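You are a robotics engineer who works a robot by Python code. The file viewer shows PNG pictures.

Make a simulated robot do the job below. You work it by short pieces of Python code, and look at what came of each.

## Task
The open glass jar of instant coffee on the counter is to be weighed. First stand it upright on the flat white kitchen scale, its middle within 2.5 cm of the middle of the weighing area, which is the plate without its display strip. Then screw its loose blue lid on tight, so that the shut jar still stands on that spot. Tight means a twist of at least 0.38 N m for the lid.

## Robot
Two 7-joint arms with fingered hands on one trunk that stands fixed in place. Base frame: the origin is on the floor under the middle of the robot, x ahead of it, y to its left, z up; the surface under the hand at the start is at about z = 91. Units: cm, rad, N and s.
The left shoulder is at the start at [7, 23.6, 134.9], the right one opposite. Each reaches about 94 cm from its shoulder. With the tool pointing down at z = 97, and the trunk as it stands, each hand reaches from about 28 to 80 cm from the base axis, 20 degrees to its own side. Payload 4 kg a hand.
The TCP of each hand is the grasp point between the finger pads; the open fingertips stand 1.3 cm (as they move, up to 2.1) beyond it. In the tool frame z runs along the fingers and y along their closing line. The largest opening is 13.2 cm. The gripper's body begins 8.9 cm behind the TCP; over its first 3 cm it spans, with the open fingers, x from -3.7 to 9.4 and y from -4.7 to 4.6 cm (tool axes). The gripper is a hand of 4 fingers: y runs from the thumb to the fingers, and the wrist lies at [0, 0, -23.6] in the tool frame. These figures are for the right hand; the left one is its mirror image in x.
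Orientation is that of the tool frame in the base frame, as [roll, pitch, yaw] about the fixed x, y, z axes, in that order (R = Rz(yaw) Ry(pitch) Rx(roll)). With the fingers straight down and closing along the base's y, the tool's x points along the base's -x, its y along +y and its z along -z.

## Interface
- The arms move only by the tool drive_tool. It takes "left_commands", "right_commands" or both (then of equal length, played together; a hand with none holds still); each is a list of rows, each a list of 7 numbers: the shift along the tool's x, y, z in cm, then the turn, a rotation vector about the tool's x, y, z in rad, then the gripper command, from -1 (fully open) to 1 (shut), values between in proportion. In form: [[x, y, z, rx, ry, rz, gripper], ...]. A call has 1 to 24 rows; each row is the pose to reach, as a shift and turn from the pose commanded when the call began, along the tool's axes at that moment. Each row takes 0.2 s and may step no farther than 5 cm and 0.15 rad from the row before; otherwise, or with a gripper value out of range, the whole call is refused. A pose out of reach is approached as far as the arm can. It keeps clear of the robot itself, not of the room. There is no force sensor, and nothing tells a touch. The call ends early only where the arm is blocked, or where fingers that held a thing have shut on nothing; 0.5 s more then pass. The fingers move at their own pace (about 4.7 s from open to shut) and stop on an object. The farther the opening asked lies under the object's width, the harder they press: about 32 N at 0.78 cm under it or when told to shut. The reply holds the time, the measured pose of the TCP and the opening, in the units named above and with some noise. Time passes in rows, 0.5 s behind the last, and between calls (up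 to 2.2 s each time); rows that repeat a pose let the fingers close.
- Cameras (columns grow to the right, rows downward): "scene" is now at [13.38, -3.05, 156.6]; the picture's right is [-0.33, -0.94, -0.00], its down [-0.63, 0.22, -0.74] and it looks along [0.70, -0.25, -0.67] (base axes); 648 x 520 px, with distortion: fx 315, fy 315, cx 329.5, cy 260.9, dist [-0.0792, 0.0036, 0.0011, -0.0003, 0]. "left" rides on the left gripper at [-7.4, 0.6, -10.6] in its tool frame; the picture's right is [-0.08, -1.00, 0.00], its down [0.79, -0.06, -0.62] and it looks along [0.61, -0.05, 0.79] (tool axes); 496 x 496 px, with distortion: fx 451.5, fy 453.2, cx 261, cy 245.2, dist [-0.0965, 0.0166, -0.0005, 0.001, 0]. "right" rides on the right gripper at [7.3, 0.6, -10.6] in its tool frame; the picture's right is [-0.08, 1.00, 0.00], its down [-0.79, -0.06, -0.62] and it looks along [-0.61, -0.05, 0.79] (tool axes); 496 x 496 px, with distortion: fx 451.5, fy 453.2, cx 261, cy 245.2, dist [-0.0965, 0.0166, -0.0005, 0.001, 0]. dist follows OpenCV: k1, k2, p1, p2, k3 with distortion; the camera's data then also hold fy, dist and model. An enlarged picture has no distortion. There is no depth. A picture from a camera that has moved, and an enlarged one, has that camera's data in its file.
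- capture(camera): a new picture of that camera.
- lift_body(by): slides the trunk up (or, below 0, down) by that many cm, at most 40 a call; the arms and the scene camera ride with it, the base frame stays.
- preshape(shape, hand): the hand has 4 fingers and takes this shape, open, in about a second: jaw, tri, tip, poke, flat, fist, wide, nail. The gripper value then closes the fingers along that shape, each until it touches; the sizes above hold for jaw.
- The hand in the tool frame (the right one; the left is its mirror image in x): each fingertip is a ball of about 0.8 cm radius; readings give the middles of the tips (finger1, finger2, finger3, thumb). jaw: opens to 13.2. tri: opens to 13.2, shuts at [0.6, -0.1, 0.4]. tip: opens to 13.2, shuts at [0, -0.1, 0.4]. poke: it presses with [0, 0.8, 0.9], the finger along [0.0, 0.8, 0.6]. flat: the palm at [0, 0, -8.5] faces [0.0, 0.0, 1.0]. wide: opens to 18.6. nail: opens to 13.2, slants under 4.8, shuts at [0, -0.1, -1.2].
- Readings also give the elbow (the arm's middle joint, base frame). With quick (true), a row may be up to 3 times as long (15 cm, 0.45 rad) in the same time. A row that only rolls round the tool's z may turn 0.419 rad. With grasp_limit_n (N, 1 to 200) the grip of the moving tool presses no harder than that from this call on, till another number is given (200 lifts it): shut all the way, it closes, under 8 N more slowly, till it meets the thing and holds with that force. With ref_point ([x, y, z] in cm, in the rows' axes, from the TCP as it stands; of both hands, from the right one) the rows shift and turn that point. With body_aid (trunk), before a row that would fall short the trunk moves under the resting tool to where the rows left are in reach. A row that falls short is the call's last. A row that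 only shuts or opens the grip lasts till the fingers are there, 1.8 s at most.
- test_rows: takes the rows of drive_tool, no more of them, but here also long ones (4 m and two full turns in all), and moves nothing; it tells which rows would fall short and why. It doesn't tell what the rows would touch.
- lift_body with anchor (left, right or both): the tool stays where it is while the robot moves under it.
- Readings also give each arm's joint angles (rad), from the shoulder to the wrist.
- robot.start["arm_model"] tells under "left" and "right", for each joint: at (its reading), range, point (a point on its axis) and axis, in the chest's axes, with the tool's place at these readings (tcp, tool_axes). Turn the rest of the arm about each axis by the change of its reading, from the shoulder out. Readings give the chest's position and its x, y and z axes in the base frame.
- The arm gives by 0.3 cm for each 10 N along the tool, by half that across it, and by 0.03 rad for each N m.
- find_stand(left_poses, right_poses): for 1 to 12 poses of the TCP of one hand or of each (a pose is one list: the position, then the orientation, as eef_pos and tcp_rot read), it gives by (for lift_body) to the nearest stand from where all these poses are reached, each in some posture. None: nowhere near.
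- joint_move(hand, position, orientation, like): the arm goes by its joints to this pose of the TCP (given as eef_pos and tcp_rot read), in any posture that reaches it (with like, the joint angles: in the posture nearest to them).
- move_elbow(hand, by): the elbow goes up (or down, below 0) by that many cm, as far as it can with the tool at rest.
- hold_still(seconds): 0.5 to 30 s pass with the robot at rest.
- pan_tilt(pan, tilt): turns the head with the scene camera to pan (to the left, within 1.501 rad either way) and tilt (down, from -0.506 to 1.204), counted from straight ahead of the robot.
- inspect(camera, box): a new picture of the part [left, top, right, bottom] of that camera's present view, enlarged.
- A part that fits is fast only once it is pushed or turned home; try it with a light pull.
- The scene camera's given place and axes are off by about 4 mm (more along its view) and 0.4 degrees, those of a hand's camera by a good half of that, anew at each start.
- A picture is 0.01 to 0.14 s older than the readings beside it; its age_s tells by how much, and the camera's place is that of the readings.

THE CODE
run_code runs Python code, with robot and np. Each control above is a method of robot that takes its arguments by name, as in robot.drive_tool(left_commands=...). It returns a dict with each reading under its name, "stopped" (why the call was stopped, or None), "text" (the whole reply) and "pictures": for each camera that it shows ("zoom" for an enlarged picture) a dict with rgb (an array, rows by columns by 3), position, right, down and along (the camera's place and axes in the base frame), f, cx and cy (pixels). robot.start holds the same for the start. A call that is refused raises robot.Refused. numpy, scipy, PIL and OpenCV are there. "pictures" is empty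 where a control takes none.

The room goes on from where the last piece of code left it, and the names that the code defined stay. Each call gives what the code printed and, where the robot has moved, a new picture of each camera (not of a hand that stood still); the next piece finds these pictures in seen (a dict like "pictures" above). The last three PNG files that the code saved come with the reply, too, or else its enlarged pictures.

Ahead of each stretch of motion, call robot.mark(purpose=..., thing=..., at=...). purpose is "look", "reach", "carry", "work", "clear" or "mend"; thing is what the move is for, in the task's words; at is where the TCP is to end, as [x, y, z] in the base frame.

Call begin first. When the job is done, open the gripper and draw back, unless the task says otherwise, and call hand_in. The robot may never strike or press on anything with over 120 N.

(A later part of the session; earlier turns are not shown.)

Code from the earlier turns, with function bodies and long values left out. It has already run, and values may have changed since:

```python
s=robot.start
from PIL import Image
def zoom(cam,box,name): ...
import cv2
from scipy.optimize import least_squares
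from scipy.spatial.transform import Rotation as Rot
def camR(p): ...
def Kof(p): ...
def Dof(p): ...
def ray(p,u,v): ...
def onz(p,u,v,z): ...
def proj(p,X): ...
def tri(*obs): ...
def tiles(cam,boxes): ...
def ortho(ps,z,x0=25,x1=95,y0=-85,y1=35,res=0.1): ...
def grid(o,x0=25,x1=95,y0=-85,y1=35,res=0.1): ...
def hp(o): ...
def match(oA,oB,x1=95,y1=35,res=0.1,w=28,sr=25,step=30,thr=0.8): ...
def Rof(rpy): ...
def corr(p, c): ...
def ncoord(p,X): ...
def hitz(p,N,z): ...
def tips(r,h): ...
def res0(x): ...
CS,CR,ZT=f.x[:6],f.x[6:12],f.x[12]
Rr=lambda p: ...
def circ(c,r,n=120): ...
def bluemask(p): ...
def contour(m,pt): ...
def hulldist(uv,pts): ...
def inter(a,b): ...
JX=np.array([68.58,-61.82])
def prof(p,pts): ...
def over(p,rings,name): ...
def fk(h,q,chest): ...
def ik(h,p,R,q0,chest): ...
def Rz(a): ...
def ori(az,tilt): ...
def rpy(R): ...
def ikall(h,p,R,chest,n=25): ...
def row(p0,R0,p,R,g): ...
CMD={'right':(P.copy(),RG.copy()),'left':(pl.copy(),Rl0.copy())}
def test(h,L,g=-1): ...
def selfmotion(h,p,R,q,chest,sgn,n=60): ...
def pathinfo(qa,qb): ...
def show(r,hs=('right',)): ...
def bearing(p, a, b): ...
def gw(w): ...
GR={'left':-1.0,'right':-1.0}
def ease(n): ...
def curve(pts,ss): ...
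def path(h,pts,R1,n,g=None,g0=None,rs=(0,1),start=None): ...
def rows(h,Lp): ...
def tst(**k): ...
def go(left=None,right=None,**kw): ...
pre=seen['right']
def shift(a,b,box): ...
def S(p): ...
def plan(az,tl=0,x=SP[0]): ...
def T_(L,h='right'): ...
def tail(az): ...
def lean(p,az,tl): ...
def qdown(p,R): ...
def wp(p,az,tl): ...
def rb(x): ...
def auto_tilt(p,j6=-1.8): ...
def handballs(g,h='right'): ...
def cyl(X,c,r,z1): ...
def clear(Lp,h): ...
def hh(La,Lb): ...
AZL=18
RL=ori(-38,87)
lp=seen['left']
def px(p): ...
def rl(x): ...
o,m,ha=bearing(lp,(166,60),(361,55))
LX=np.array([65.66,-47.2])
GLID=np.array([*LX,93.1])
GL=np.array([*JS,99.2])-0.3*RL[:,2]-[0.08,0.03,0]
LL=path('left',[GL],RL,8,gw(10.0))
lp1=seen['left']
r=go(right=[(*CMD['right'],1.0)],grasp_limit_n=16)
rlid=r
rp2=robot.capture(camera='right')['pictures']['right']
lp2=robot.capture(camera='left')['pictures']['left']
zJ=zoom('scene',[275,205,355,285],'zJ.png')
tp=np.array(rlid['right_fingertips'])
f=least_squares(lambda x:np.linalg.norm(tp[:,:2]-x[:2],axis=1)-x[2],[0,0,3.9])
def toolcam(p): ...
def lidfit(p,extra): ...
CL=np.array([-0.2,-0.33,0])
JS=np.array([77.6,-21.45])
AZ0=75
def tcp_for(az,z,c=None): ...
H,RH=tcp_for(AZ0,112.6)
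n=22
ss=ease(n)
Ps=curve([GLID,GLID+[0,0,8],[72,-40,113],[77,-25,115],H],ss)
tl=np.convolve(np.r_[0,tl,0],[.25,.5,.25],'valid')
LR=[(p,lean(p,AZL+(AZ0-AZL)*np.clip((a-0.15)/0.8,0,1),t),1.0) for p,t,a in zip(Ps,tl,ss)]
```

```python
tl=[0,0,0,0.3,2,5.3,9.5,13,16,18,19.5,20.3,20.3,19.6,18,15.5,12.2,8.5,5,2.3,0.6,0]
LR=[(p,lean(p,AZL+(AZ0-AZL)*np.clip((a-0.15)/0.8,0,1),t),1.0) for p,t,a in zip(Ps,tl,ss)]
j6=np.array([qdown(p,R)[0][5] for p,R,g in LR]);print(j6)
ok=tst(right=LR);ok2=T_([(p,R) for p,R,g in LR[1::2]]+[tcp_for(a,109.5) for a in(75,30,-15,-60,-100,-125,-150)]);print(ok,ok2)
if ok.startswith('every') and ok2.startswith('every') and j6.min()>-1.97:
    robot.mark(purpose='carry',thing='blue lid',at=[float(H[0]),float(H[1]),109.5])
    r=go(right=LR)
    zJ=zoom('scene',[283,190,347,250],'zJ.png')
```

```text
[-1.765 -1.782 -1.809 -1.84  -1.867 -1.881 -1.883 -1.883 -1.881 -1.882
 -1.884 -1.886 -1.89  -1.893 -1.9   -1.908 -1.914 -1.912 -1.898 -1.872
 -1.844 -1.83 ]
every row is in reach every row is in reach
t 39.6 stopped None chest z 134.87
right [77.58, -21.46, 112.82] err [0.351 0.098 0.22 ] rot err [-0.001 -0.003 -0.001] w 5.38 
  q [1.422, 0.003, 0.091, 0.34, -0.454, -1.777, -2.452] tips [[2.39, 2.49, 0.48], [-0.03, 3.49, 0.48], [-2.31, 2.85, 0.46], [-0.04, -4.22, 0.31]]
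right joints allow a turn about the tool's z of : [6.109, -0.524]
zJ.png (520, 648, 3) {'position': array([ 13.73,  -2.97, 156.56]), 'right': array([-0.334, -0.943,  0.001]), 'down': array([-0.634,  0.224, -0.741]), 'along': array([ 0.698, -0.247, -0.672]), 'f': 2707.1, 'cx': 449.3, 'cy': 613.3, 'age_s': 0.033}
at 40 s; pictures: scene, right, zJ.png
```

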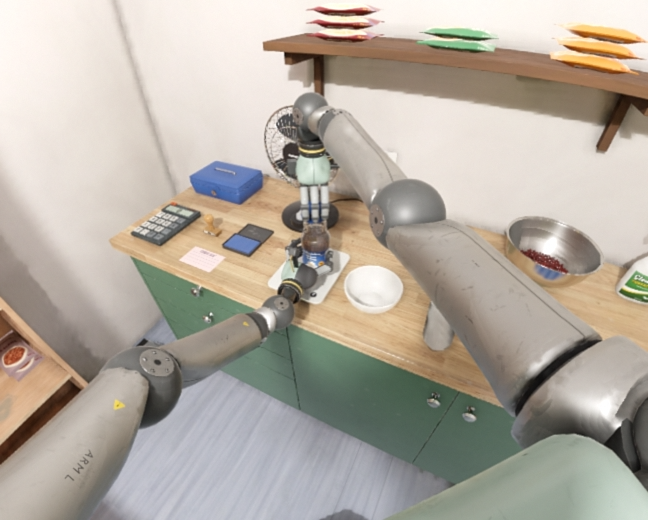

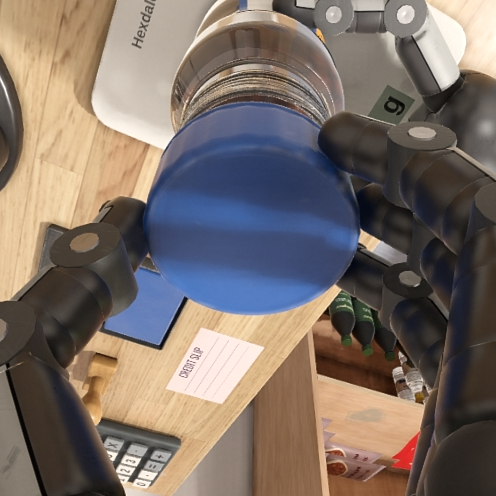

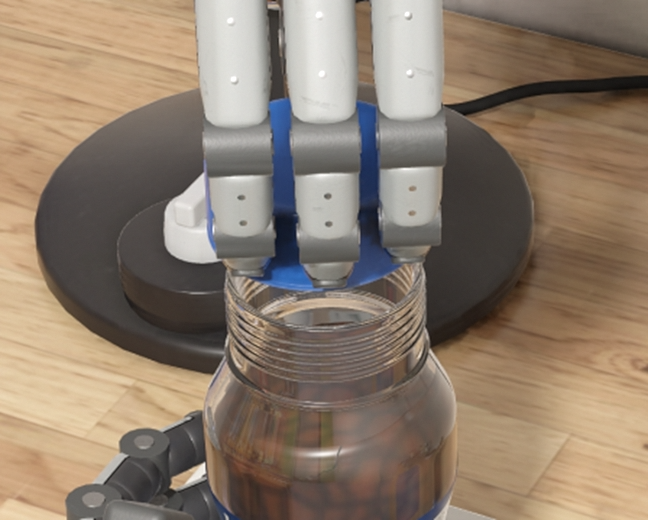

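```python
rp3=seen['right'];print(lidfit(rp3,[(253,101),(210,110),(296,112)]))
zr=zoom('right',[140,0,370,230],'zr.png')
tc=toolcam(zr)
im=zr['rgb'].copy()
for z,rad in((2.07,3.08),(-0.5,3.08),(6.2,3.15),(8.0,3.9)):
    cv2.polylines(im,[np.round(proj(tc,circ([-0.02,-0.3,z],rad))*16).astype(np.int32)],True,(255,0,0),1,cv2.LINE_AA,4)
Image.fromarray(im).resize((992,992),Image.LANCZOS).save('zr2.png')
Image.fromarray(zr['rgb']).resize((992,992),Image.LANCZOS).save('zr.png')
over(S(zJ),[([*JS,109.3],2.9),([*JS,106.6],3.12),([*JS,110.6],3.08),([*JS,113.2],3.08)],'zJ.png')
```

```text
(array([ 0.07 , -0.426, -0.919,  1.821]), np.float64(23.788706089893005))
zr.png (496, 496, 3) {'position': array([ 75.11, -28.4 , 123.3 ]), 'right': array([-0.943,  0.333, -0.002]), 'down': array([0.26 , 0.742, 0.617]), 'along': array([ 0.207,  0.582, -0.787]), 'f': 940.7, 'cx': 261.6, 'cy': 527.4, 'age_s': 0.049}
at 40 s; pictures: zr2.png, zr.png, zJ.png
```

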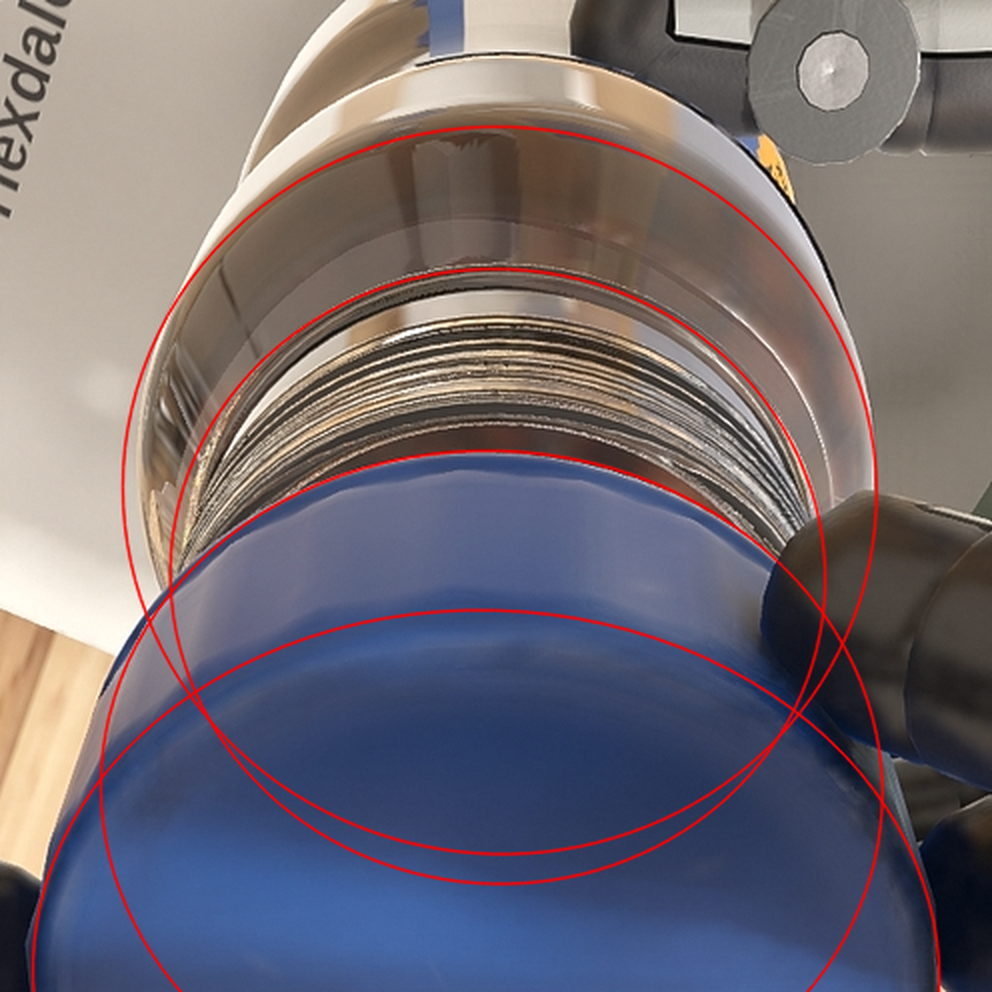

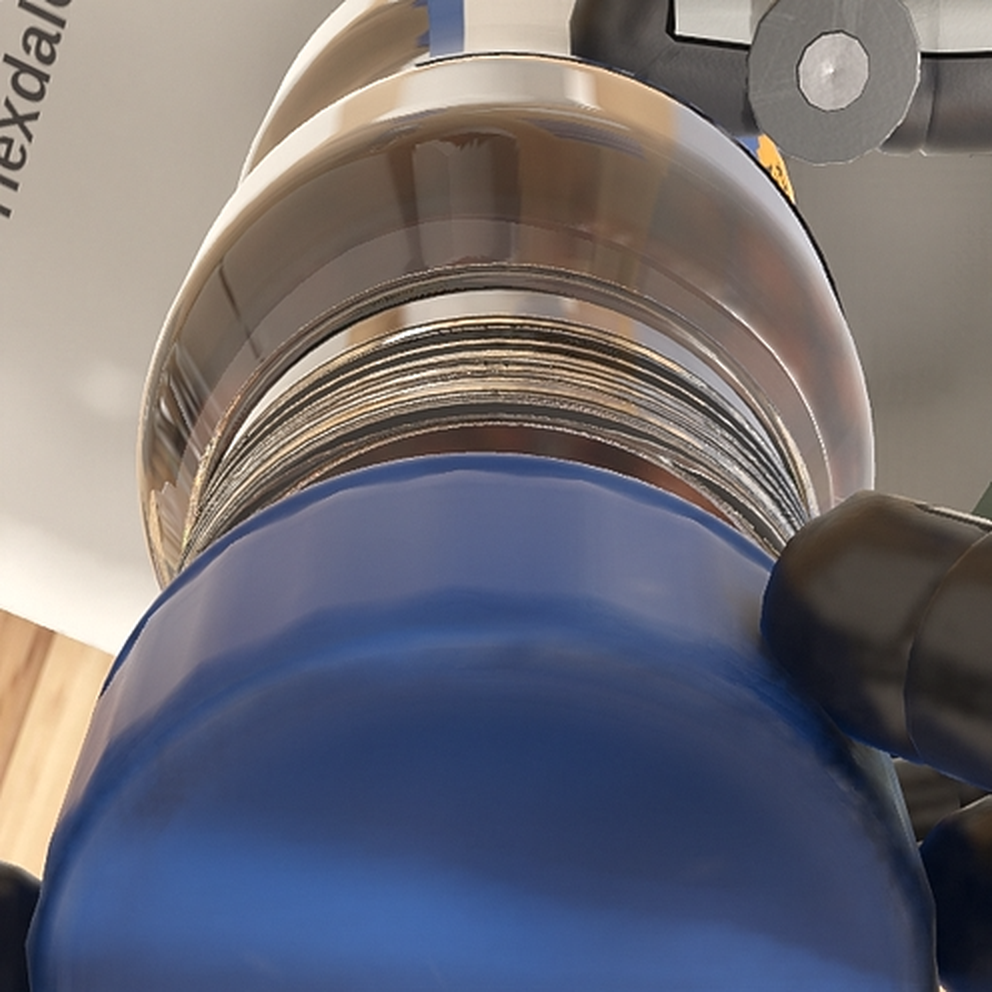

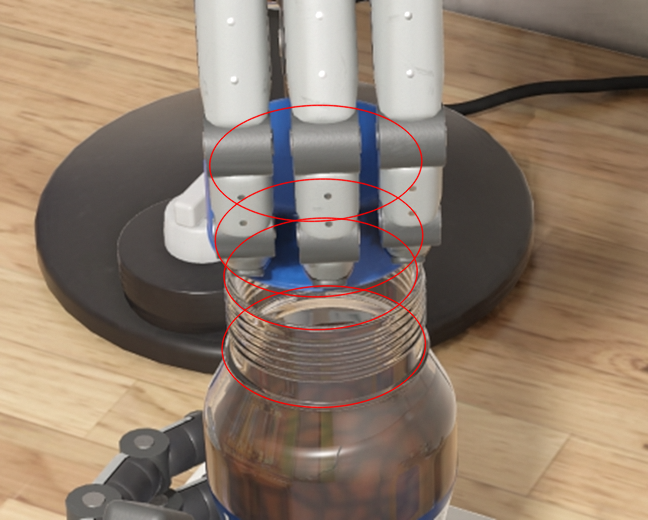

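```python
JXs=JX.copy();JX=np.array([68.665,-61.784])
prof(Rr(pre),[(161,340),(373,331),(167,410),(376,400),(171,438),(374,425),(168,360),(368,352),(129,210)]);JX=JXs
Rm=Rof(r['right_tcp_rot']);pm=np.array(r['right_eef_pos'])
fl=np.array([(500,263),(400,278),(330,310),(600,277),(680,315),(200,462),(806,490)])/2
for z in(5.4,5.8,6.2):
    f=least_squares(lambda x:hulldist(proj(tc,circ([x[0],x[1],z],3.07,360)),fl),[0.2,-0.2],diff_step=1e-2);print(z,f.x,np.std(f.fun))
bd=np.array([(138,440),(150,360),(185,275),(240,190),(330,103),(420,64),(500,55),(600,68),(690,107),(830,280),(865,380),(875,460)])/2
f=least_squares(lambda x:hulldist(proj(tc,np.r_[circ([x[0],x[1],x[2]],3.88,360),circ([x[0],x[1],x[2]+3.3],3.88,360)]),bd),[0.2,-0.2,8],diff_step=1e-2);print('body',f.x,np.std(f.fun))
zq=zoom('scene',[294,196,336,240],'zq.png')
Image.fromarray(zq['rgb']).resize((1296,1040),Image.LANCZOS).save('zq.png')
```

```text
(161, 340) z 104.5 r 3.10
(373, 331) z 104.6 r 3.01
(167, 410) z 106.4 r 3.01
(376, 400) z 106.5 r 2.96
(171, 438) z 107.2 r 2.94
(374, 425) z 107.2 r 2.86
(168, 360) z 105.1 r 2.93
(368, 352) z 105.1 r 2.83
(129, 210) z 100.8 r 3.90
5.4 [ 0.29  -0.238] 3.1398989041208143
5.8 [ 0.193 -0.247] 1.9733266997994514
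6.2 [ 0.096 -0.257] 0.9052567263199821
body [ 0.013 -0.227  8.01 ] 1.7990759730543562
zq.png (520, 648, 3) {'position': array([ 13.73,  -2.97, 156.56]), 'right': array([-0.334, -0.943,  0.001]), 'down': array([-0.634,  0.224, -0.741]), 'along': array([ 0.698, -0.247, -0.672]), 'f': 3693.7, 'cx': 494.4, 'cy': 764.6, 'age_s': 0.033}
at 40 s; pictures: zq.png
```

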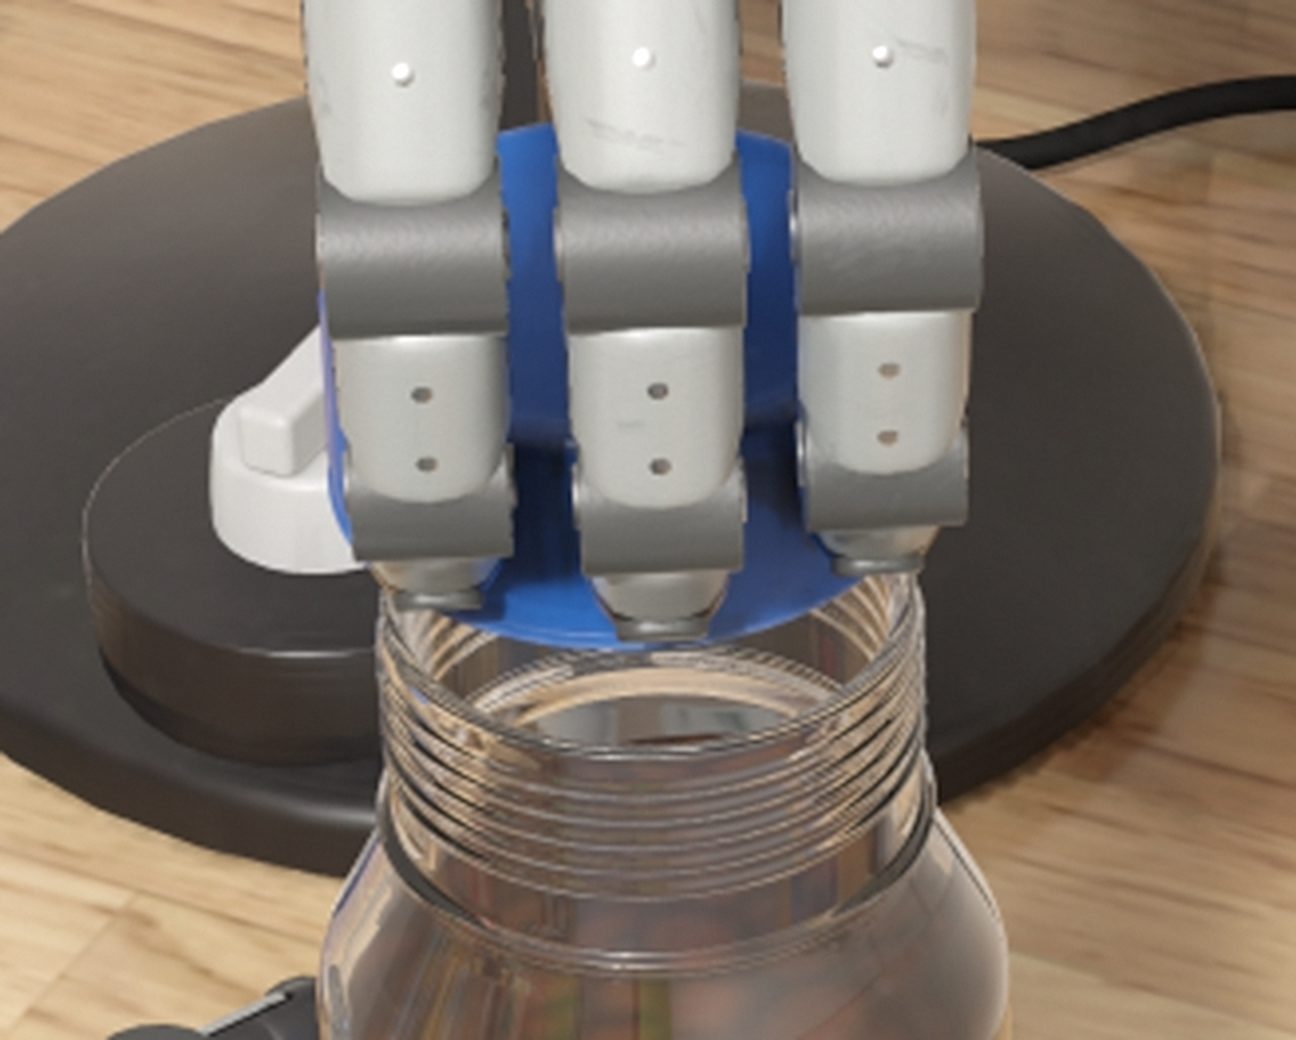

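```python
H2=H+RH@np.array([0.22,0.05,0])
def look(tag='zr.png'):
    z=robot.inspect(camera='right',box=[140,0,370,230])['pictures']['zoom'];q=robot.inspect(camera='scene',box=[294,200,336,244])['pictures']['zoom']
    im=z['rgb'].copy()
    cv2.polylines(im,[np.round(proj(toolcam(z),circ([-0.02,-0.3,2.07],3.08))*16).astype(np.int32)],True,(255,0,0),1,cv2.LINE_AA,4)
    out=np.zeros((520,496+648,3),np.uint8);out[:496,:496]=im;out[:,496:]=q['rgb'];Image.fromarray(out).save(tag);return z,q
LR=path('right',[H2-[0,0,0.4],H2-[0,0,1.0],H2-[0,0,2.25]],RH,7);print(tst(right=LR))
r=go(right=LR);v1=look()
def fdrop(a,b,box=(170,130,480,250)):
    x0,y0,x1,y1=box;m=cv2.matchTemplate(b['rgb'],a['rgb'][y0:y1,x0:x1],cv2.TM_CCOEFF_NORMED);_,mx,_,(j,i)=cv2.minMaxLoc(m)
    return (j-b['cx']-(x0-a['cx']))/50.,(i-b['cy']-(y0-a['cy']))/40.8,mx
print(v1[1]['f'],fdrop(zq,v1[1]))
```

```text
every row is in reach
t 41.6 stopped None chest z 134.87
right [77.5, -21.71, 110.44] err [0.376 0.047 0.09 ] rot err [-0.001 -0.003 -0.001] w 5.38 
  q [1.379, 0.009, 0.087, 0.361, -0.48, -1.754, -2.431] tips [[2.39, 2.49, 0.48], [-0.03, 3.49, 0.48], [-2.31, 2.85, 0.46], [-0.04, -4.22, 0.31]]
right joints allow a turn about the tool's z of : [6.283, -0.524]
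3693.7 (0.3, 2.531862745098041, 0.9684961438179016)
at 42 s; pictures: scene, right, zr.png
```

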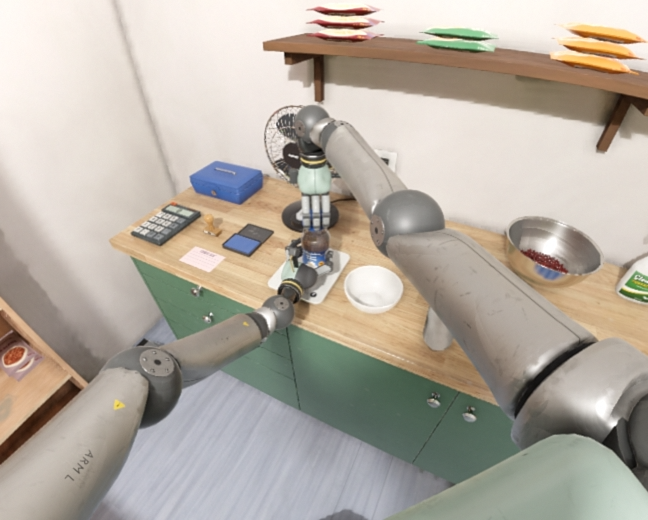

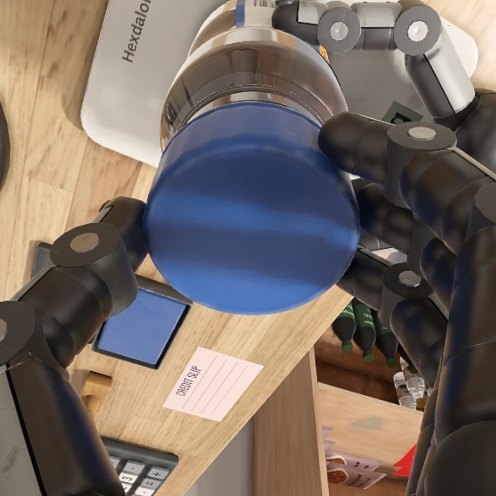

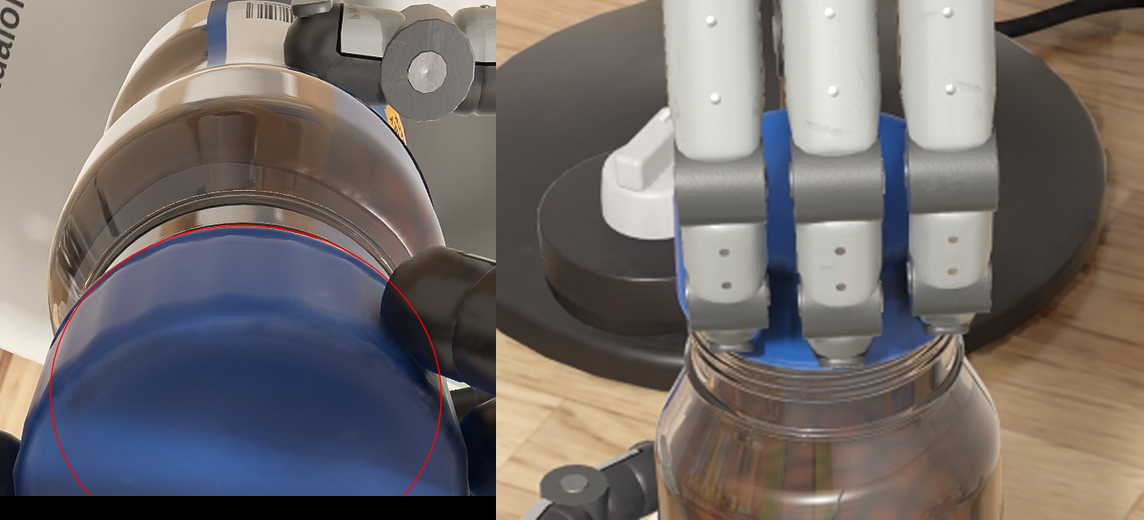

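```python
r=go(right=path('right',[H2-[0,0,3.15]],RH,4));v2=look()
print(fdrop(v1[1],v2[1],(180,190,490,310)))
```

```text
t 43.5 stopped None chest z 134.87
right [77.08, -21.73, 109.43] err [-0.044  0.027 -0.02 ] rot err [ 0.001 -0.005 -0.001] w 5.39 
  q [1.333, 0.007, 0.11, 0.426, -0.538, -1.777, -2.386] tips [[2.27, 2.39, 0.46], [-0.07, 3.38, 0.46], [-2.26, 2.74, 0.45], [-0.04, -4.22, 0.31]]
right joints allow a turn about the tool's z of : [6.283, -0.698]
(0.12, 1.1274509803921569, 0.9864280223846436)
at 43 s; pictures: scene, right, left, zr.png
```

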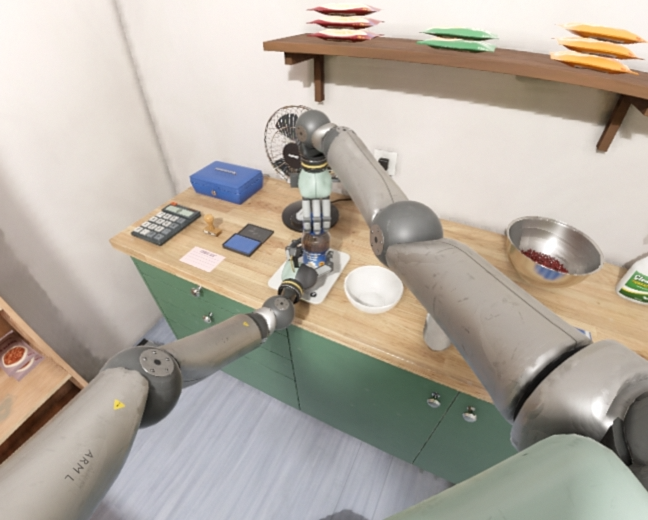

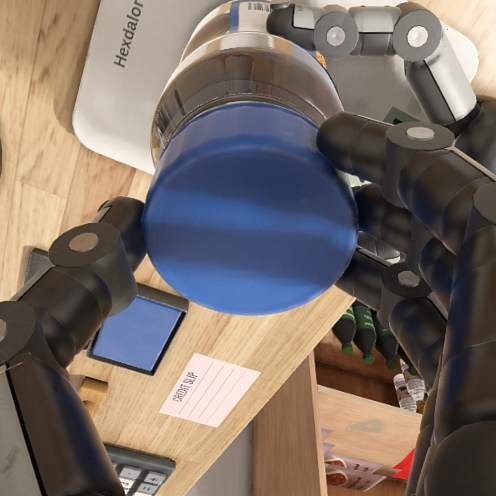

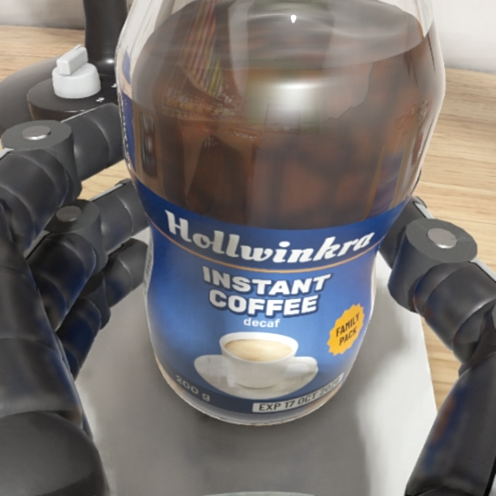

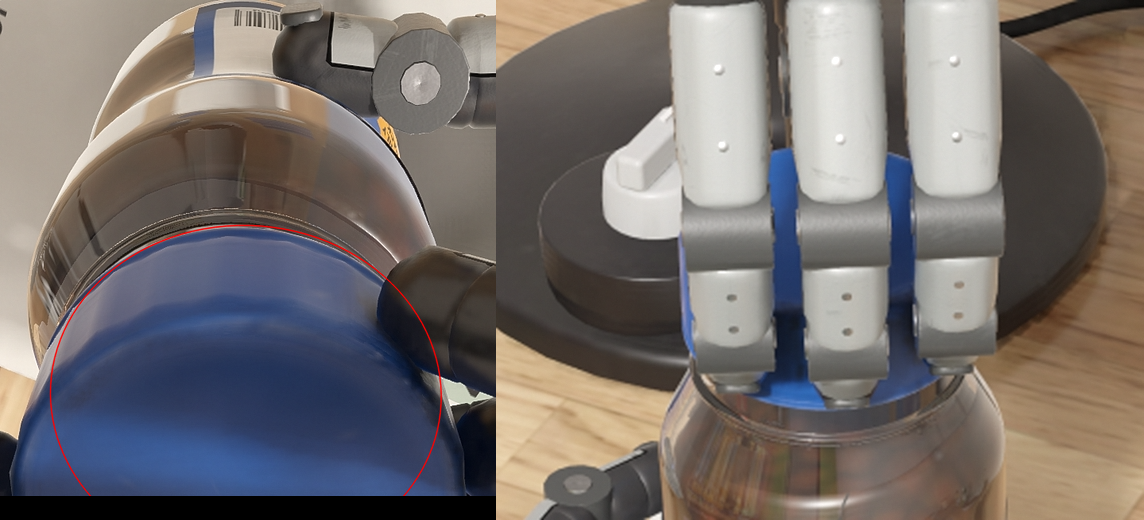

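```python
Image.fromarray(v2[0]['rgb']).resize((992,992),Image.LANCZOS).save('zr2.png')
print(fdrop(v1[1],v2[1],(150,450,520,515)),fdrop(zq,v1[1],(150,470,520,515)))
print(shift(lp2,seen['left'],(170,215,360,400)),shift(lp2,seen['left'],(10,20,100,95)),r['left_eef_pos'],r['left_tcp_rot'],r['left_fingertips'],rlid['left_eef_pos'],rlid['left_tcp_rot'])
```

```text
(0.08, 0.07352941176470588, 0.9647850394248962) (0.0, 0.00735294117647226, 0.9895614385604858)
(array([0.854, 0.853], dtype=float32), 0.988) (array([-0.678,  1.152], dtype=float32), 0.998) [77.39, -21.2, 99.34] [2.942, 1.521, 2.279] [[-2.28, 4.39, 0.45], [-0.02, 3.94, 0.52], [2.26, 4.23, 0.49], [0.09, -4.13, 0.25]] [77.45, -21.19, 99.33] [3.031, 1.523, 2.371]
at 43 s; pictures: zr2.png
```

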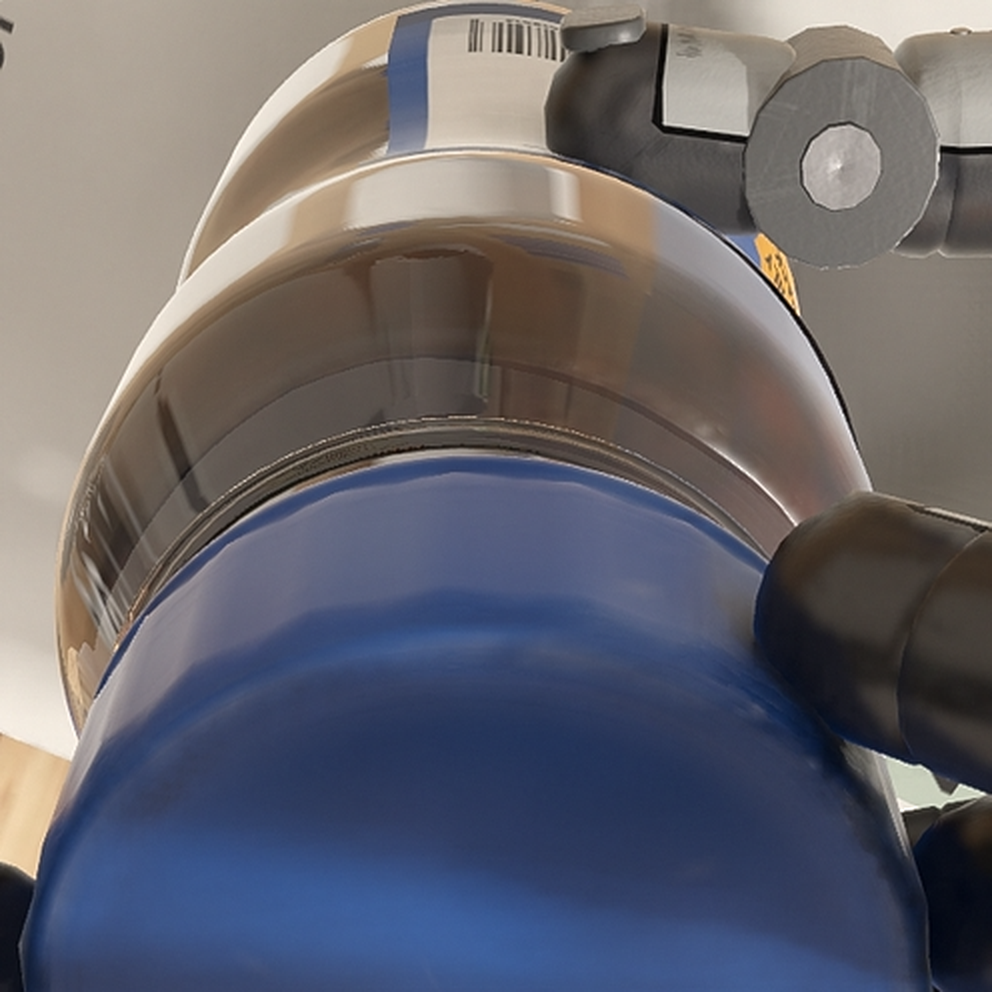

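```python
tc=toolcam(v2[0])
fl=np.array([(460,416),(380,426),(300,454),(220,502),(160,567),(116,650),(560,428),(640,456),(710,497),(765,550)])/2
for z in(2.6,2.8,3.0):
    f=least_squares(lambda x:hulldist(proj(tc,circ([x[0],x[1],z],3.07,360)),fl),[0.2,-0.2],diff_step=1e-2);print(z,f.x,np.std(f.fun))
bd=np.array([(56,600),(68,505),(110,400),(178,292),(290,198),(390,158),(470,150),(640,190),(730,246),(820,360),(860,450)])/2
f=least_squares(lambda x:hulldist(proj(tc,np.r_[circ([x[0],x[1],x[2]],3.88,360),circ([x[0],x[1],x[2]+3.3],3.88,360)]),bd),[0.2,-0.2,4.6],diff_step=1e-2);print('body',f.x,np.std(f.fun))
ld=np.array([(470,455),(380,467),(290,497),(200,557),(130,637),(100,692),(570,466),(660,497),(760,565)])/2
f=least_squares(lambda x:hulldist(proj(tc,circ([x[0],x[1],2.07],3.08,360)),ld),[0.2,-0.2],diff_step=1e-2);print('lid',f.x,np.std(f.fun))
def screw(ang,dz,n,c,shift=(0,0)):
    # rows about the lid's own axis (ref_point c), clockwise seen from above
    return [[float(shift[0]*min(1,3*a)),float(shift[1]*min(1,3*a)),float(dz*a),0.,0.,float(ang*a),1.0] for a in np.arange(1,n+1)/n]
for sy in(0,-0.15,-0.3,-0.45,-0.6):
    print(sy,robot.test_rows(right_commands=screw(5.5,0.5,24,None,(0,sy)),ref_point=[-0.17,-0.37,0])['text'].split('\n')[0])
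```

```text
2.6 [ 0.023 -0.433] 1.3307970233615753
2.8 [-0.039 -0.452] 0.7998194782412656
3.0 [-0.1  -0.47] 0.427524703924761
body [-0.188 -0.492  4.736] 2.2238310580156915
lid [-0.059 -0.406] 0.9068882770995518
0 every row is in reach
-0.15 every row is in reach
-0.3 every row is in reach
-0.45 every row is in reach
-0.6 right hand would fall short: row 15 (row 15: the arm is stretched; short by 0.2 cm and 0.122 rad; another posture of the arm reaches the last pose; with body_aid the robot looks for a place from which the rows are in reach)
at 43 s; pictures: scene
```

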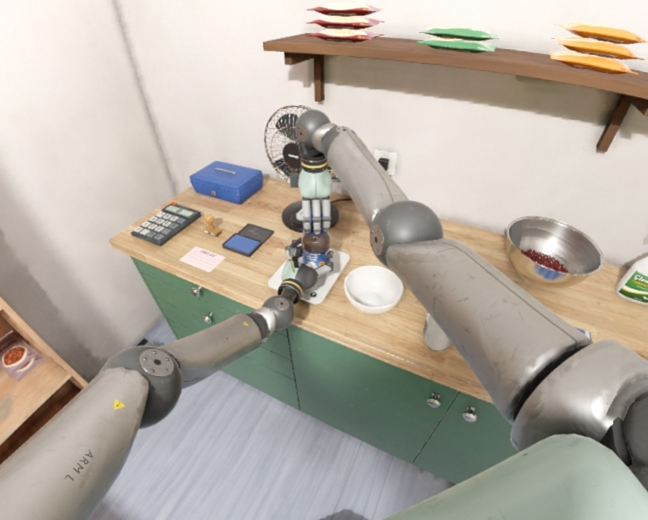

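```python
H3=H2+RH@np.array([-0.12,-0.18,0])
r=go(right=path('right',[H3-[0,0,3.6]],RH,3));v3=look()
print(fdrop(v2[1],v3[1],(185,235,495,355)),fdrop(v1[1],v3[1],(150,470,520,515)))
print(r['left_eef_pos'],r['left_fingertips'])
```

```text
t 44.3 stopped None chest z 134.88
right [77.28, -21.56, 109.21] err [-0.049  0.128  0.21 ] rot err [-0.001 -0.001  0.001] w 5.38 
  q [1.356, 0.009, 0.086, 0.374, -0.499, -1.742, -2.416] tips [[2.27, 2.39, 0.46], [-0.07, 3.38, 0.46], [-2.26, 2.74, 0.45], [-0.04, -4.22, 0.31]]
right joints allow a turn about the tool's z of : [6.283, -0.524]
(-0.14, 0.12254901960784315, 0.9914104342460632) (0.0, 0.04901960784313726, 0.9841274619102478)
[77.43, -21.18, 99.34] [[-2.28, 4.39, 0.45], [-0.02, 3.94, 0.52], [2.26, 4.23, 0.49], [0.09, -4.13, 0.25]]
at 44 s; pictures: scene, left, zr.png
```

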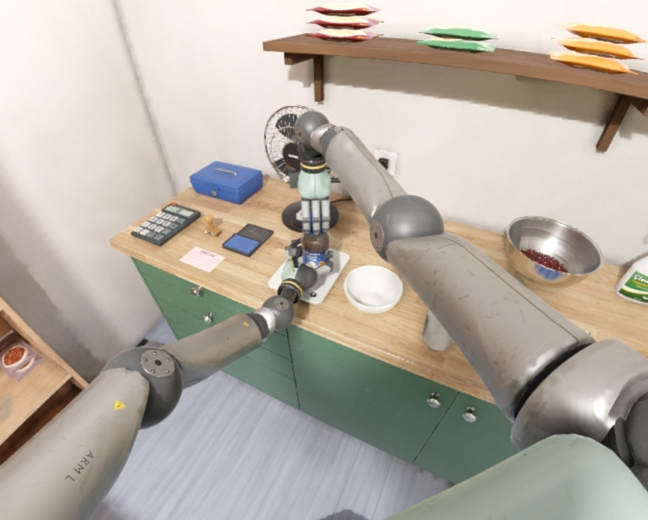

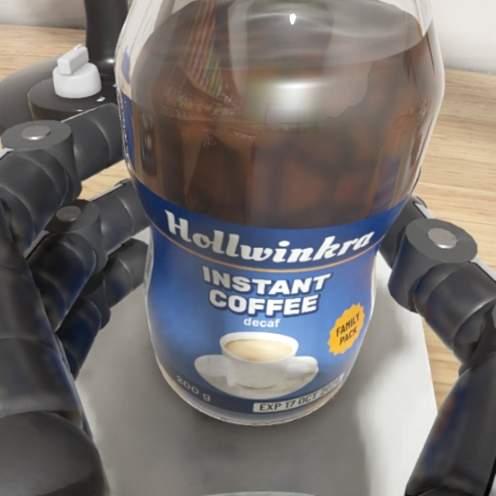

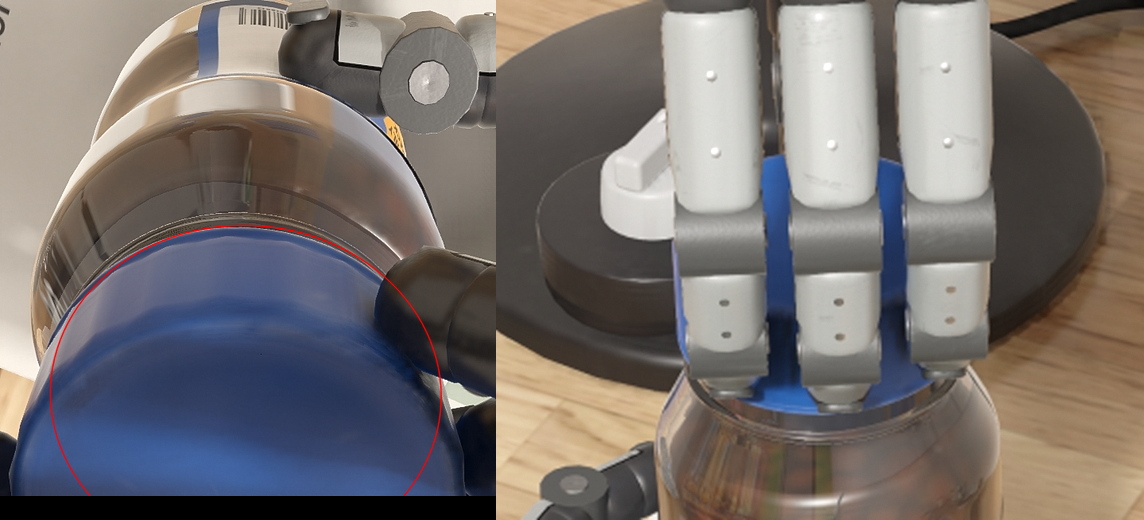

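```python
CL=np.array([-0.2,-0.39,0]);TURN=0
def turn(ang,dz,n,ramp=True):
    global TURN
    w=np.ones(n)
    if ramp and n>5: w[0]=w[-1]=0.4;w[1]=w[-2]=0.8
    ss=np.cumsum(w)/w.sum();p0,R0=CMD['right'];rw=[]
    for a in ss:
        Q=Rot.from_rotvec([0,0,ang*a]).as_matrix();d=CL-Q@CL+[0,0,dz*a]
        rw.append([*map(float,d),0.,0.,float(ang*a),GR['right']])
    t=robot.test_rows(right_commands=rw)['text'].split('\n')[0];print(t)
    if not t.startswith('every'): return None
    r=robot.drive_tool(right_commands=rw);CMD['right']=(p0+R0@d,R0@Q);TURN+=ang;show(r,('right','left'));return r
robot.mark(purpose='work',thing='blue lid',at=[float(a) for a in CMD['right'][0]-[0,0,0.3]])
r=turn(4.2,0.22,22);v4=look()
print(shift(lp2,robot.capture(camera='left')['pictures']['left'],(170,215,360,400)))
```

```text
every row is in reach
t 49.7 stopped None chest z 134.94
right [78.13, -21.94, 108.99] err [ 0.082 -0.016  0.21 ] rot err [-0.006 -0.004  0.005] w 5.38 
  q [1.389, -0.047, -0.042, 0.3, 0.244, -1.686, 1.126] tips [[2.27, 2.39, 0.46], [-0.07, 3.38, 0.46], [-2.26, 2.74, 0.45], [-0.04, -4.22, 0.31]]
left [77.47, -21.04, 99.43] err [0.086 0.136 0.214] rot err [ 0.004 -0.005  0.002] w 6.62 
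  q [1.161, -0.222, -2.389, 0.559, 0.576, -0.379, -2.789] tips [[-2.28, 4.39, 0.45], [-0.02, 3.94, 0.52], [2.26, 4.23, 0.49], [0.09, -4.13, 0.25]]
right joints allow a turn about the tool's z of : [1.92, -4.538]
(array([0.515, 0.196], dtype=float32), 0.999)
at 50 s; pictures: scene, right, zr.png
```

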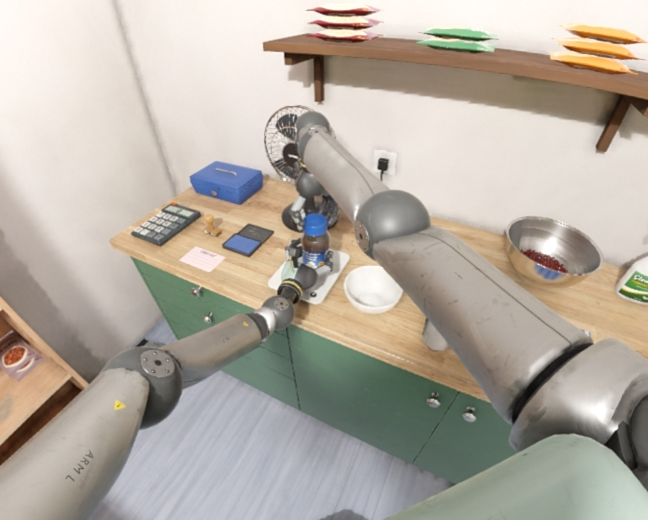

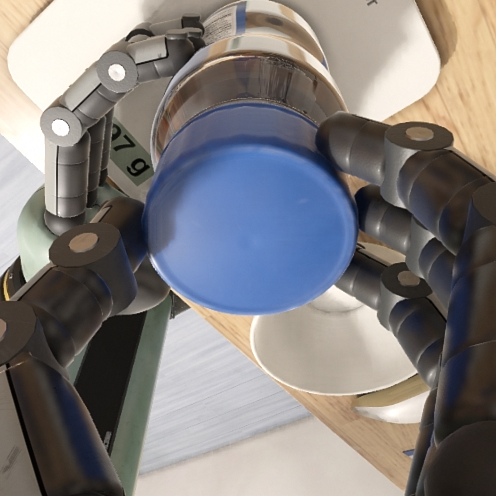

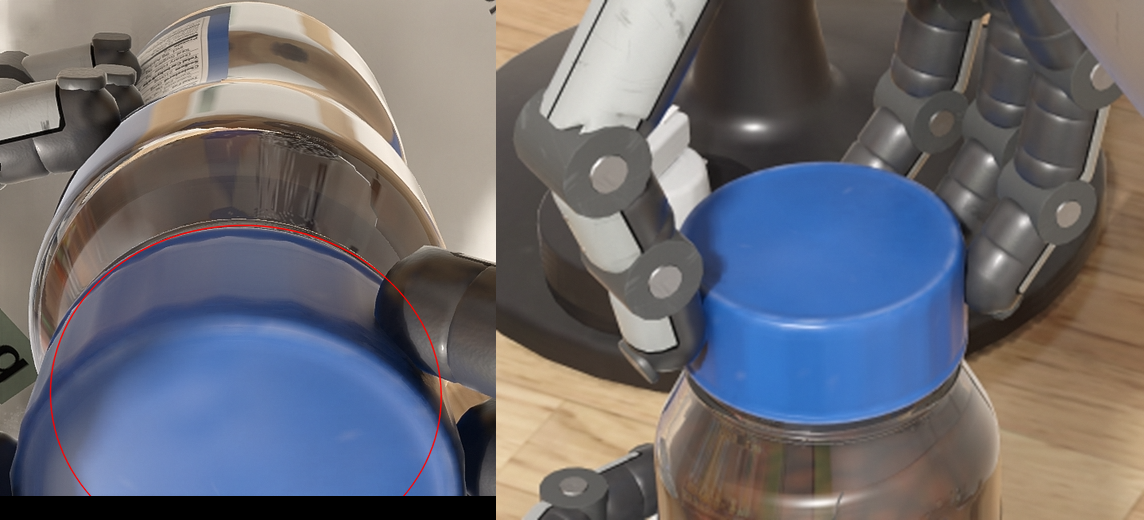

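```python
def lidpic():
    return robot.inspect(camera='right',box=[130,90,370,330])['pictures']['zoom']
def enh(p):
    g=p['rgb'][...,0].astype(np.float32);h=cv2.GaussianBlur(g,(0,0),1.2)-cv2.GaussianBlur(g,(0,0),7);return np.clip(128+14*h,0,255).astype(np.uint8)
m0=lidpic();r4=r
r=turn(1.7,0.08,14);v5=look();m1=lidpic()
Image.fromarray(np.hstack([enh(m0),enh(m1)])).save('m.png')
lpn=robot.capture(camera='left')['pictures']['left'];print(shift(lp2,lpn,(170,215,360,400)),shift(lp2,lpn,(10,20,100,95)))
```

```text
every row is in reach
t 52.9 stopped None chest z 134.95
right [77.47, -21.74, 108.76] err [0.075 0.102 0.06 ] rot err [-0.003  0.003  0.026] w 5.27 
  q [1.386, -0.068, -0.079, 0.3, 0.497, -1.696, 2.581] tips [[2.29, 1.98, 0.41], [0.05, 3.39, 0.36], [-2.35, 3.07, 0.61], [-0.08, -4.21, 0.43]]
left [77.23, -20.94, 99.54] err [-0.154  0.236  0.324] rot err [-0.005 -0.002 -0.026] w 6.5 
  q [1.161, -0.215, -2.396, 0.553, 0.592, -0.353, -2.779] tips [[-2.28, 4.39, 0.45], [0.05, 3.95, 0.58], [2.26, 4.23, 0.49], [0.09, -4.12, 0.38]]
right joints allow a turn about the tool's z of : [0.349, -6.283]
(array([-0.469, -0.705], dtype=float32), 0.663) (array([-7.66 ,  1.526], dtype=float32), 0.998)
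at 53 s; pictures: scene, right, left, zr.png, m.png
```

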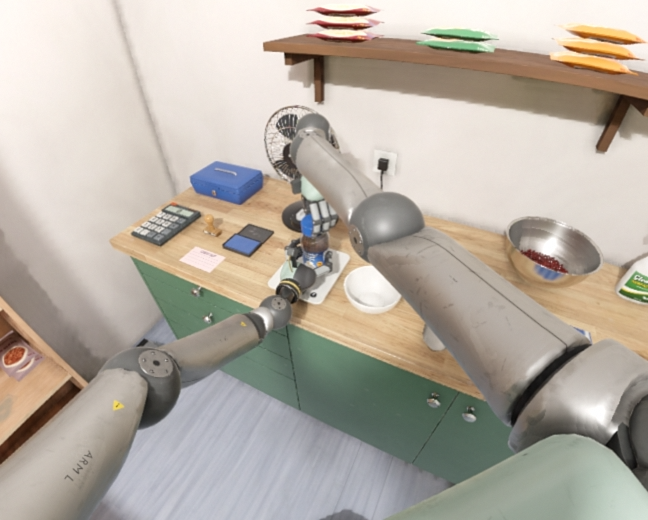

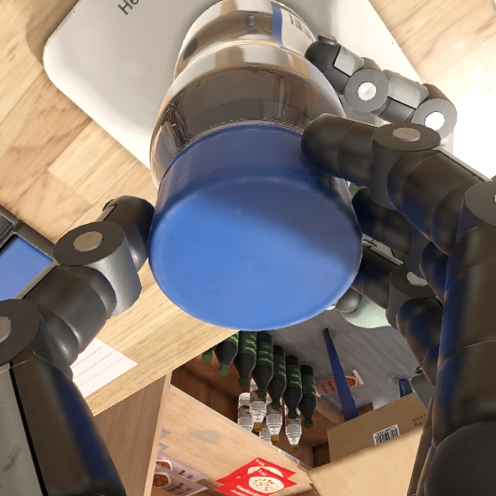

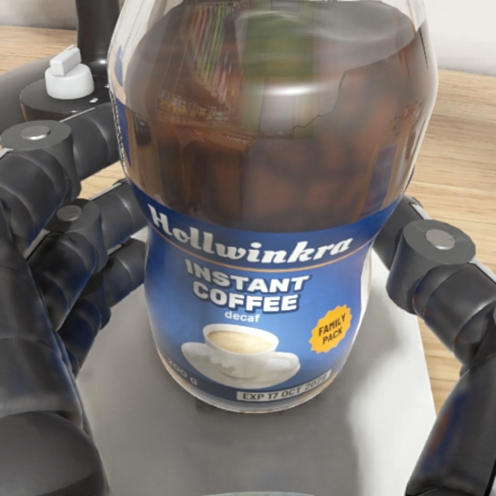

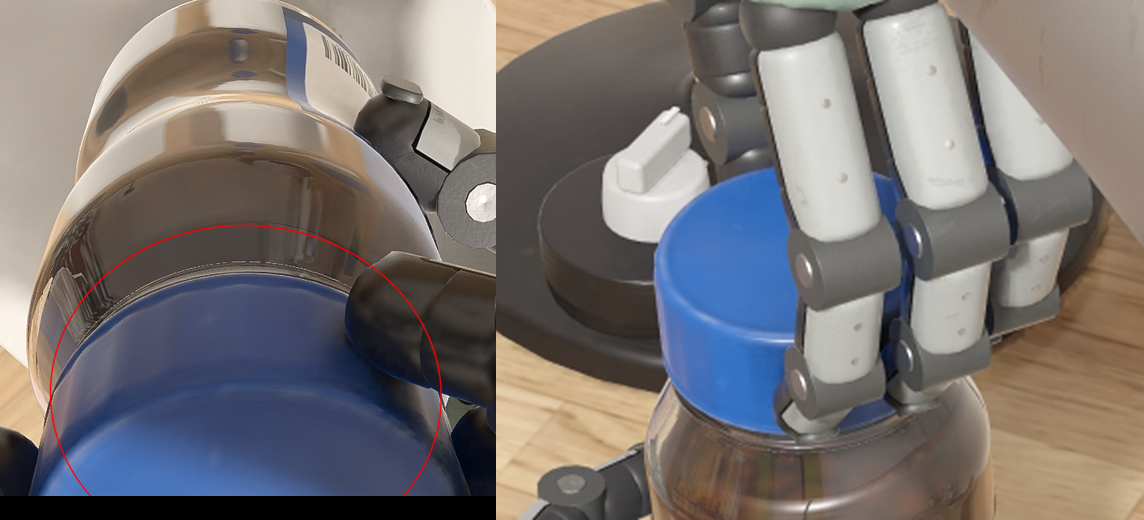

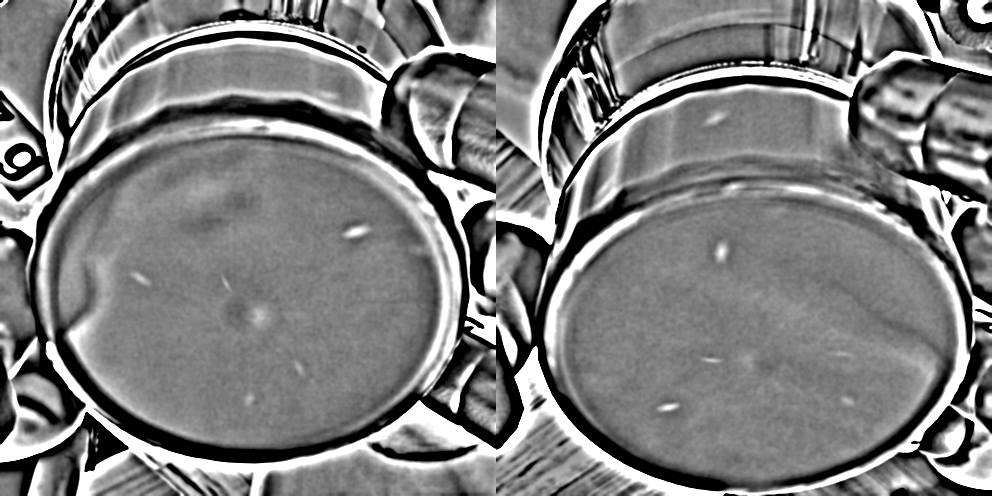

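```python
p0,R0=CMD['right'];azn=AZ0-np.degrees(TURN)
E_=np.array([64,-36,118.]);n=14;ss=ease(n)
Ps=curve([p0,p0+[0,0,7],E_],ss)
LR=[(p,lean(p,azn,36*np.clip((a-0.15)/0.85,0,1)**0.8),gw(10)) for p,a in zip(Ps,ss)]
print(tst(right=LR),[round(float(qdown(p,lean(p,0,36*np.clip((a-0.15)/0.85,0,1)**0.8))[0][5]),2) for p,a in zip(Ps,ss)],clear(LR,'right'),hh([(*CMD['left'],gw(7))]*n,LR))
robot.mark(purpose='clear',thing='blue lid',at=[float(a) for a in E_])
r=go(right=[(p0,R0,gw(10))])
if tst(right=LR).startswith('every') and r['right_gripper_width']>9 and clear(LR,'right')[0]>0.7: r=go(right=LR)
show(r,('left',))
zJ=zoom('scene',[275,205,355,285],'zJ.png');over(S(zJ),[([*JS,109.6],3.0),([*JS,93.3],3.75)],'zJ.png')
lpn=robot.capture(camera='left')['pictures']['left'];Image.fromarray(np.hstack([lp2['rgb'],lpn['rgb']])).save('l.png')
```

```text
right hand would fall short: row 7, 8, 9, 10 (row 7: joint 6 at its end (1 is at the shoulder); short by 2.5 cm and 0.07 rad; another posture of the arm reaches the last pose; with body_aid the robot looks for a place from which the rows are in reach) [-1.76, -1.79, -1.84, -1.93, -1.98, -2.01, -2.02, -2.02, -2.01, -2.0, -1.99, -1.97, -1.96, -1.96] [  1.245  10.992  21.816 107.637] 3.0541451100289763
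t 55.5 stopped None chest z 134.81
right [77.45, -21.77, 108.59] err [ 0.055  0.072 -0.11 ] rot err [-0.002  0.001  0.003] w 9.91 
  q [1.388, -0.07, -0.077, 0.295, 0.503, -1.693, 2.599] tips [[2.26, 5.63, 0.48], [0.06, 5.64, 0.54], [-2.33, 5.78, 0.54], [-0.02, -6.03, 0.37]]
right joints allow a turn about the tool's z of : [0.349, -6.283]
t 55.5 stopped None chest z 134.81
left [77.41, -21.05, 99.45] err [0.026 0.126 0.234] rot err [ 0.001 -0.     0.   ] w 6.48 
  q [1.164, -0.22, -2.386, 0.564, 0.572, -0.379, -2.786] tips [[-2.28, 4.39, 0.45], [0.03, 3.94, 0.64], [2.26, 4.23, 0.49], [0.0, -4.2, 0.27]]
right joints allow a turn about the tool's z of : [0.349, -6.283]
zJ.png (520, 648, 3) {'position': array([ 13.74,  -2.92, 156.65]), 'right': array([-0.334, -0.943,  0.001]), 'down': array([-0.634,  0.223, -0.741]), 'along': array([ 0.698, -0.248, -0.672]), 'f': 2037.1, 'cx': 418.5, 'cy': 363.5, 'age_s': 0.046}
at 56 s; pictures: scene, right, left, zJ.png, l.png
```

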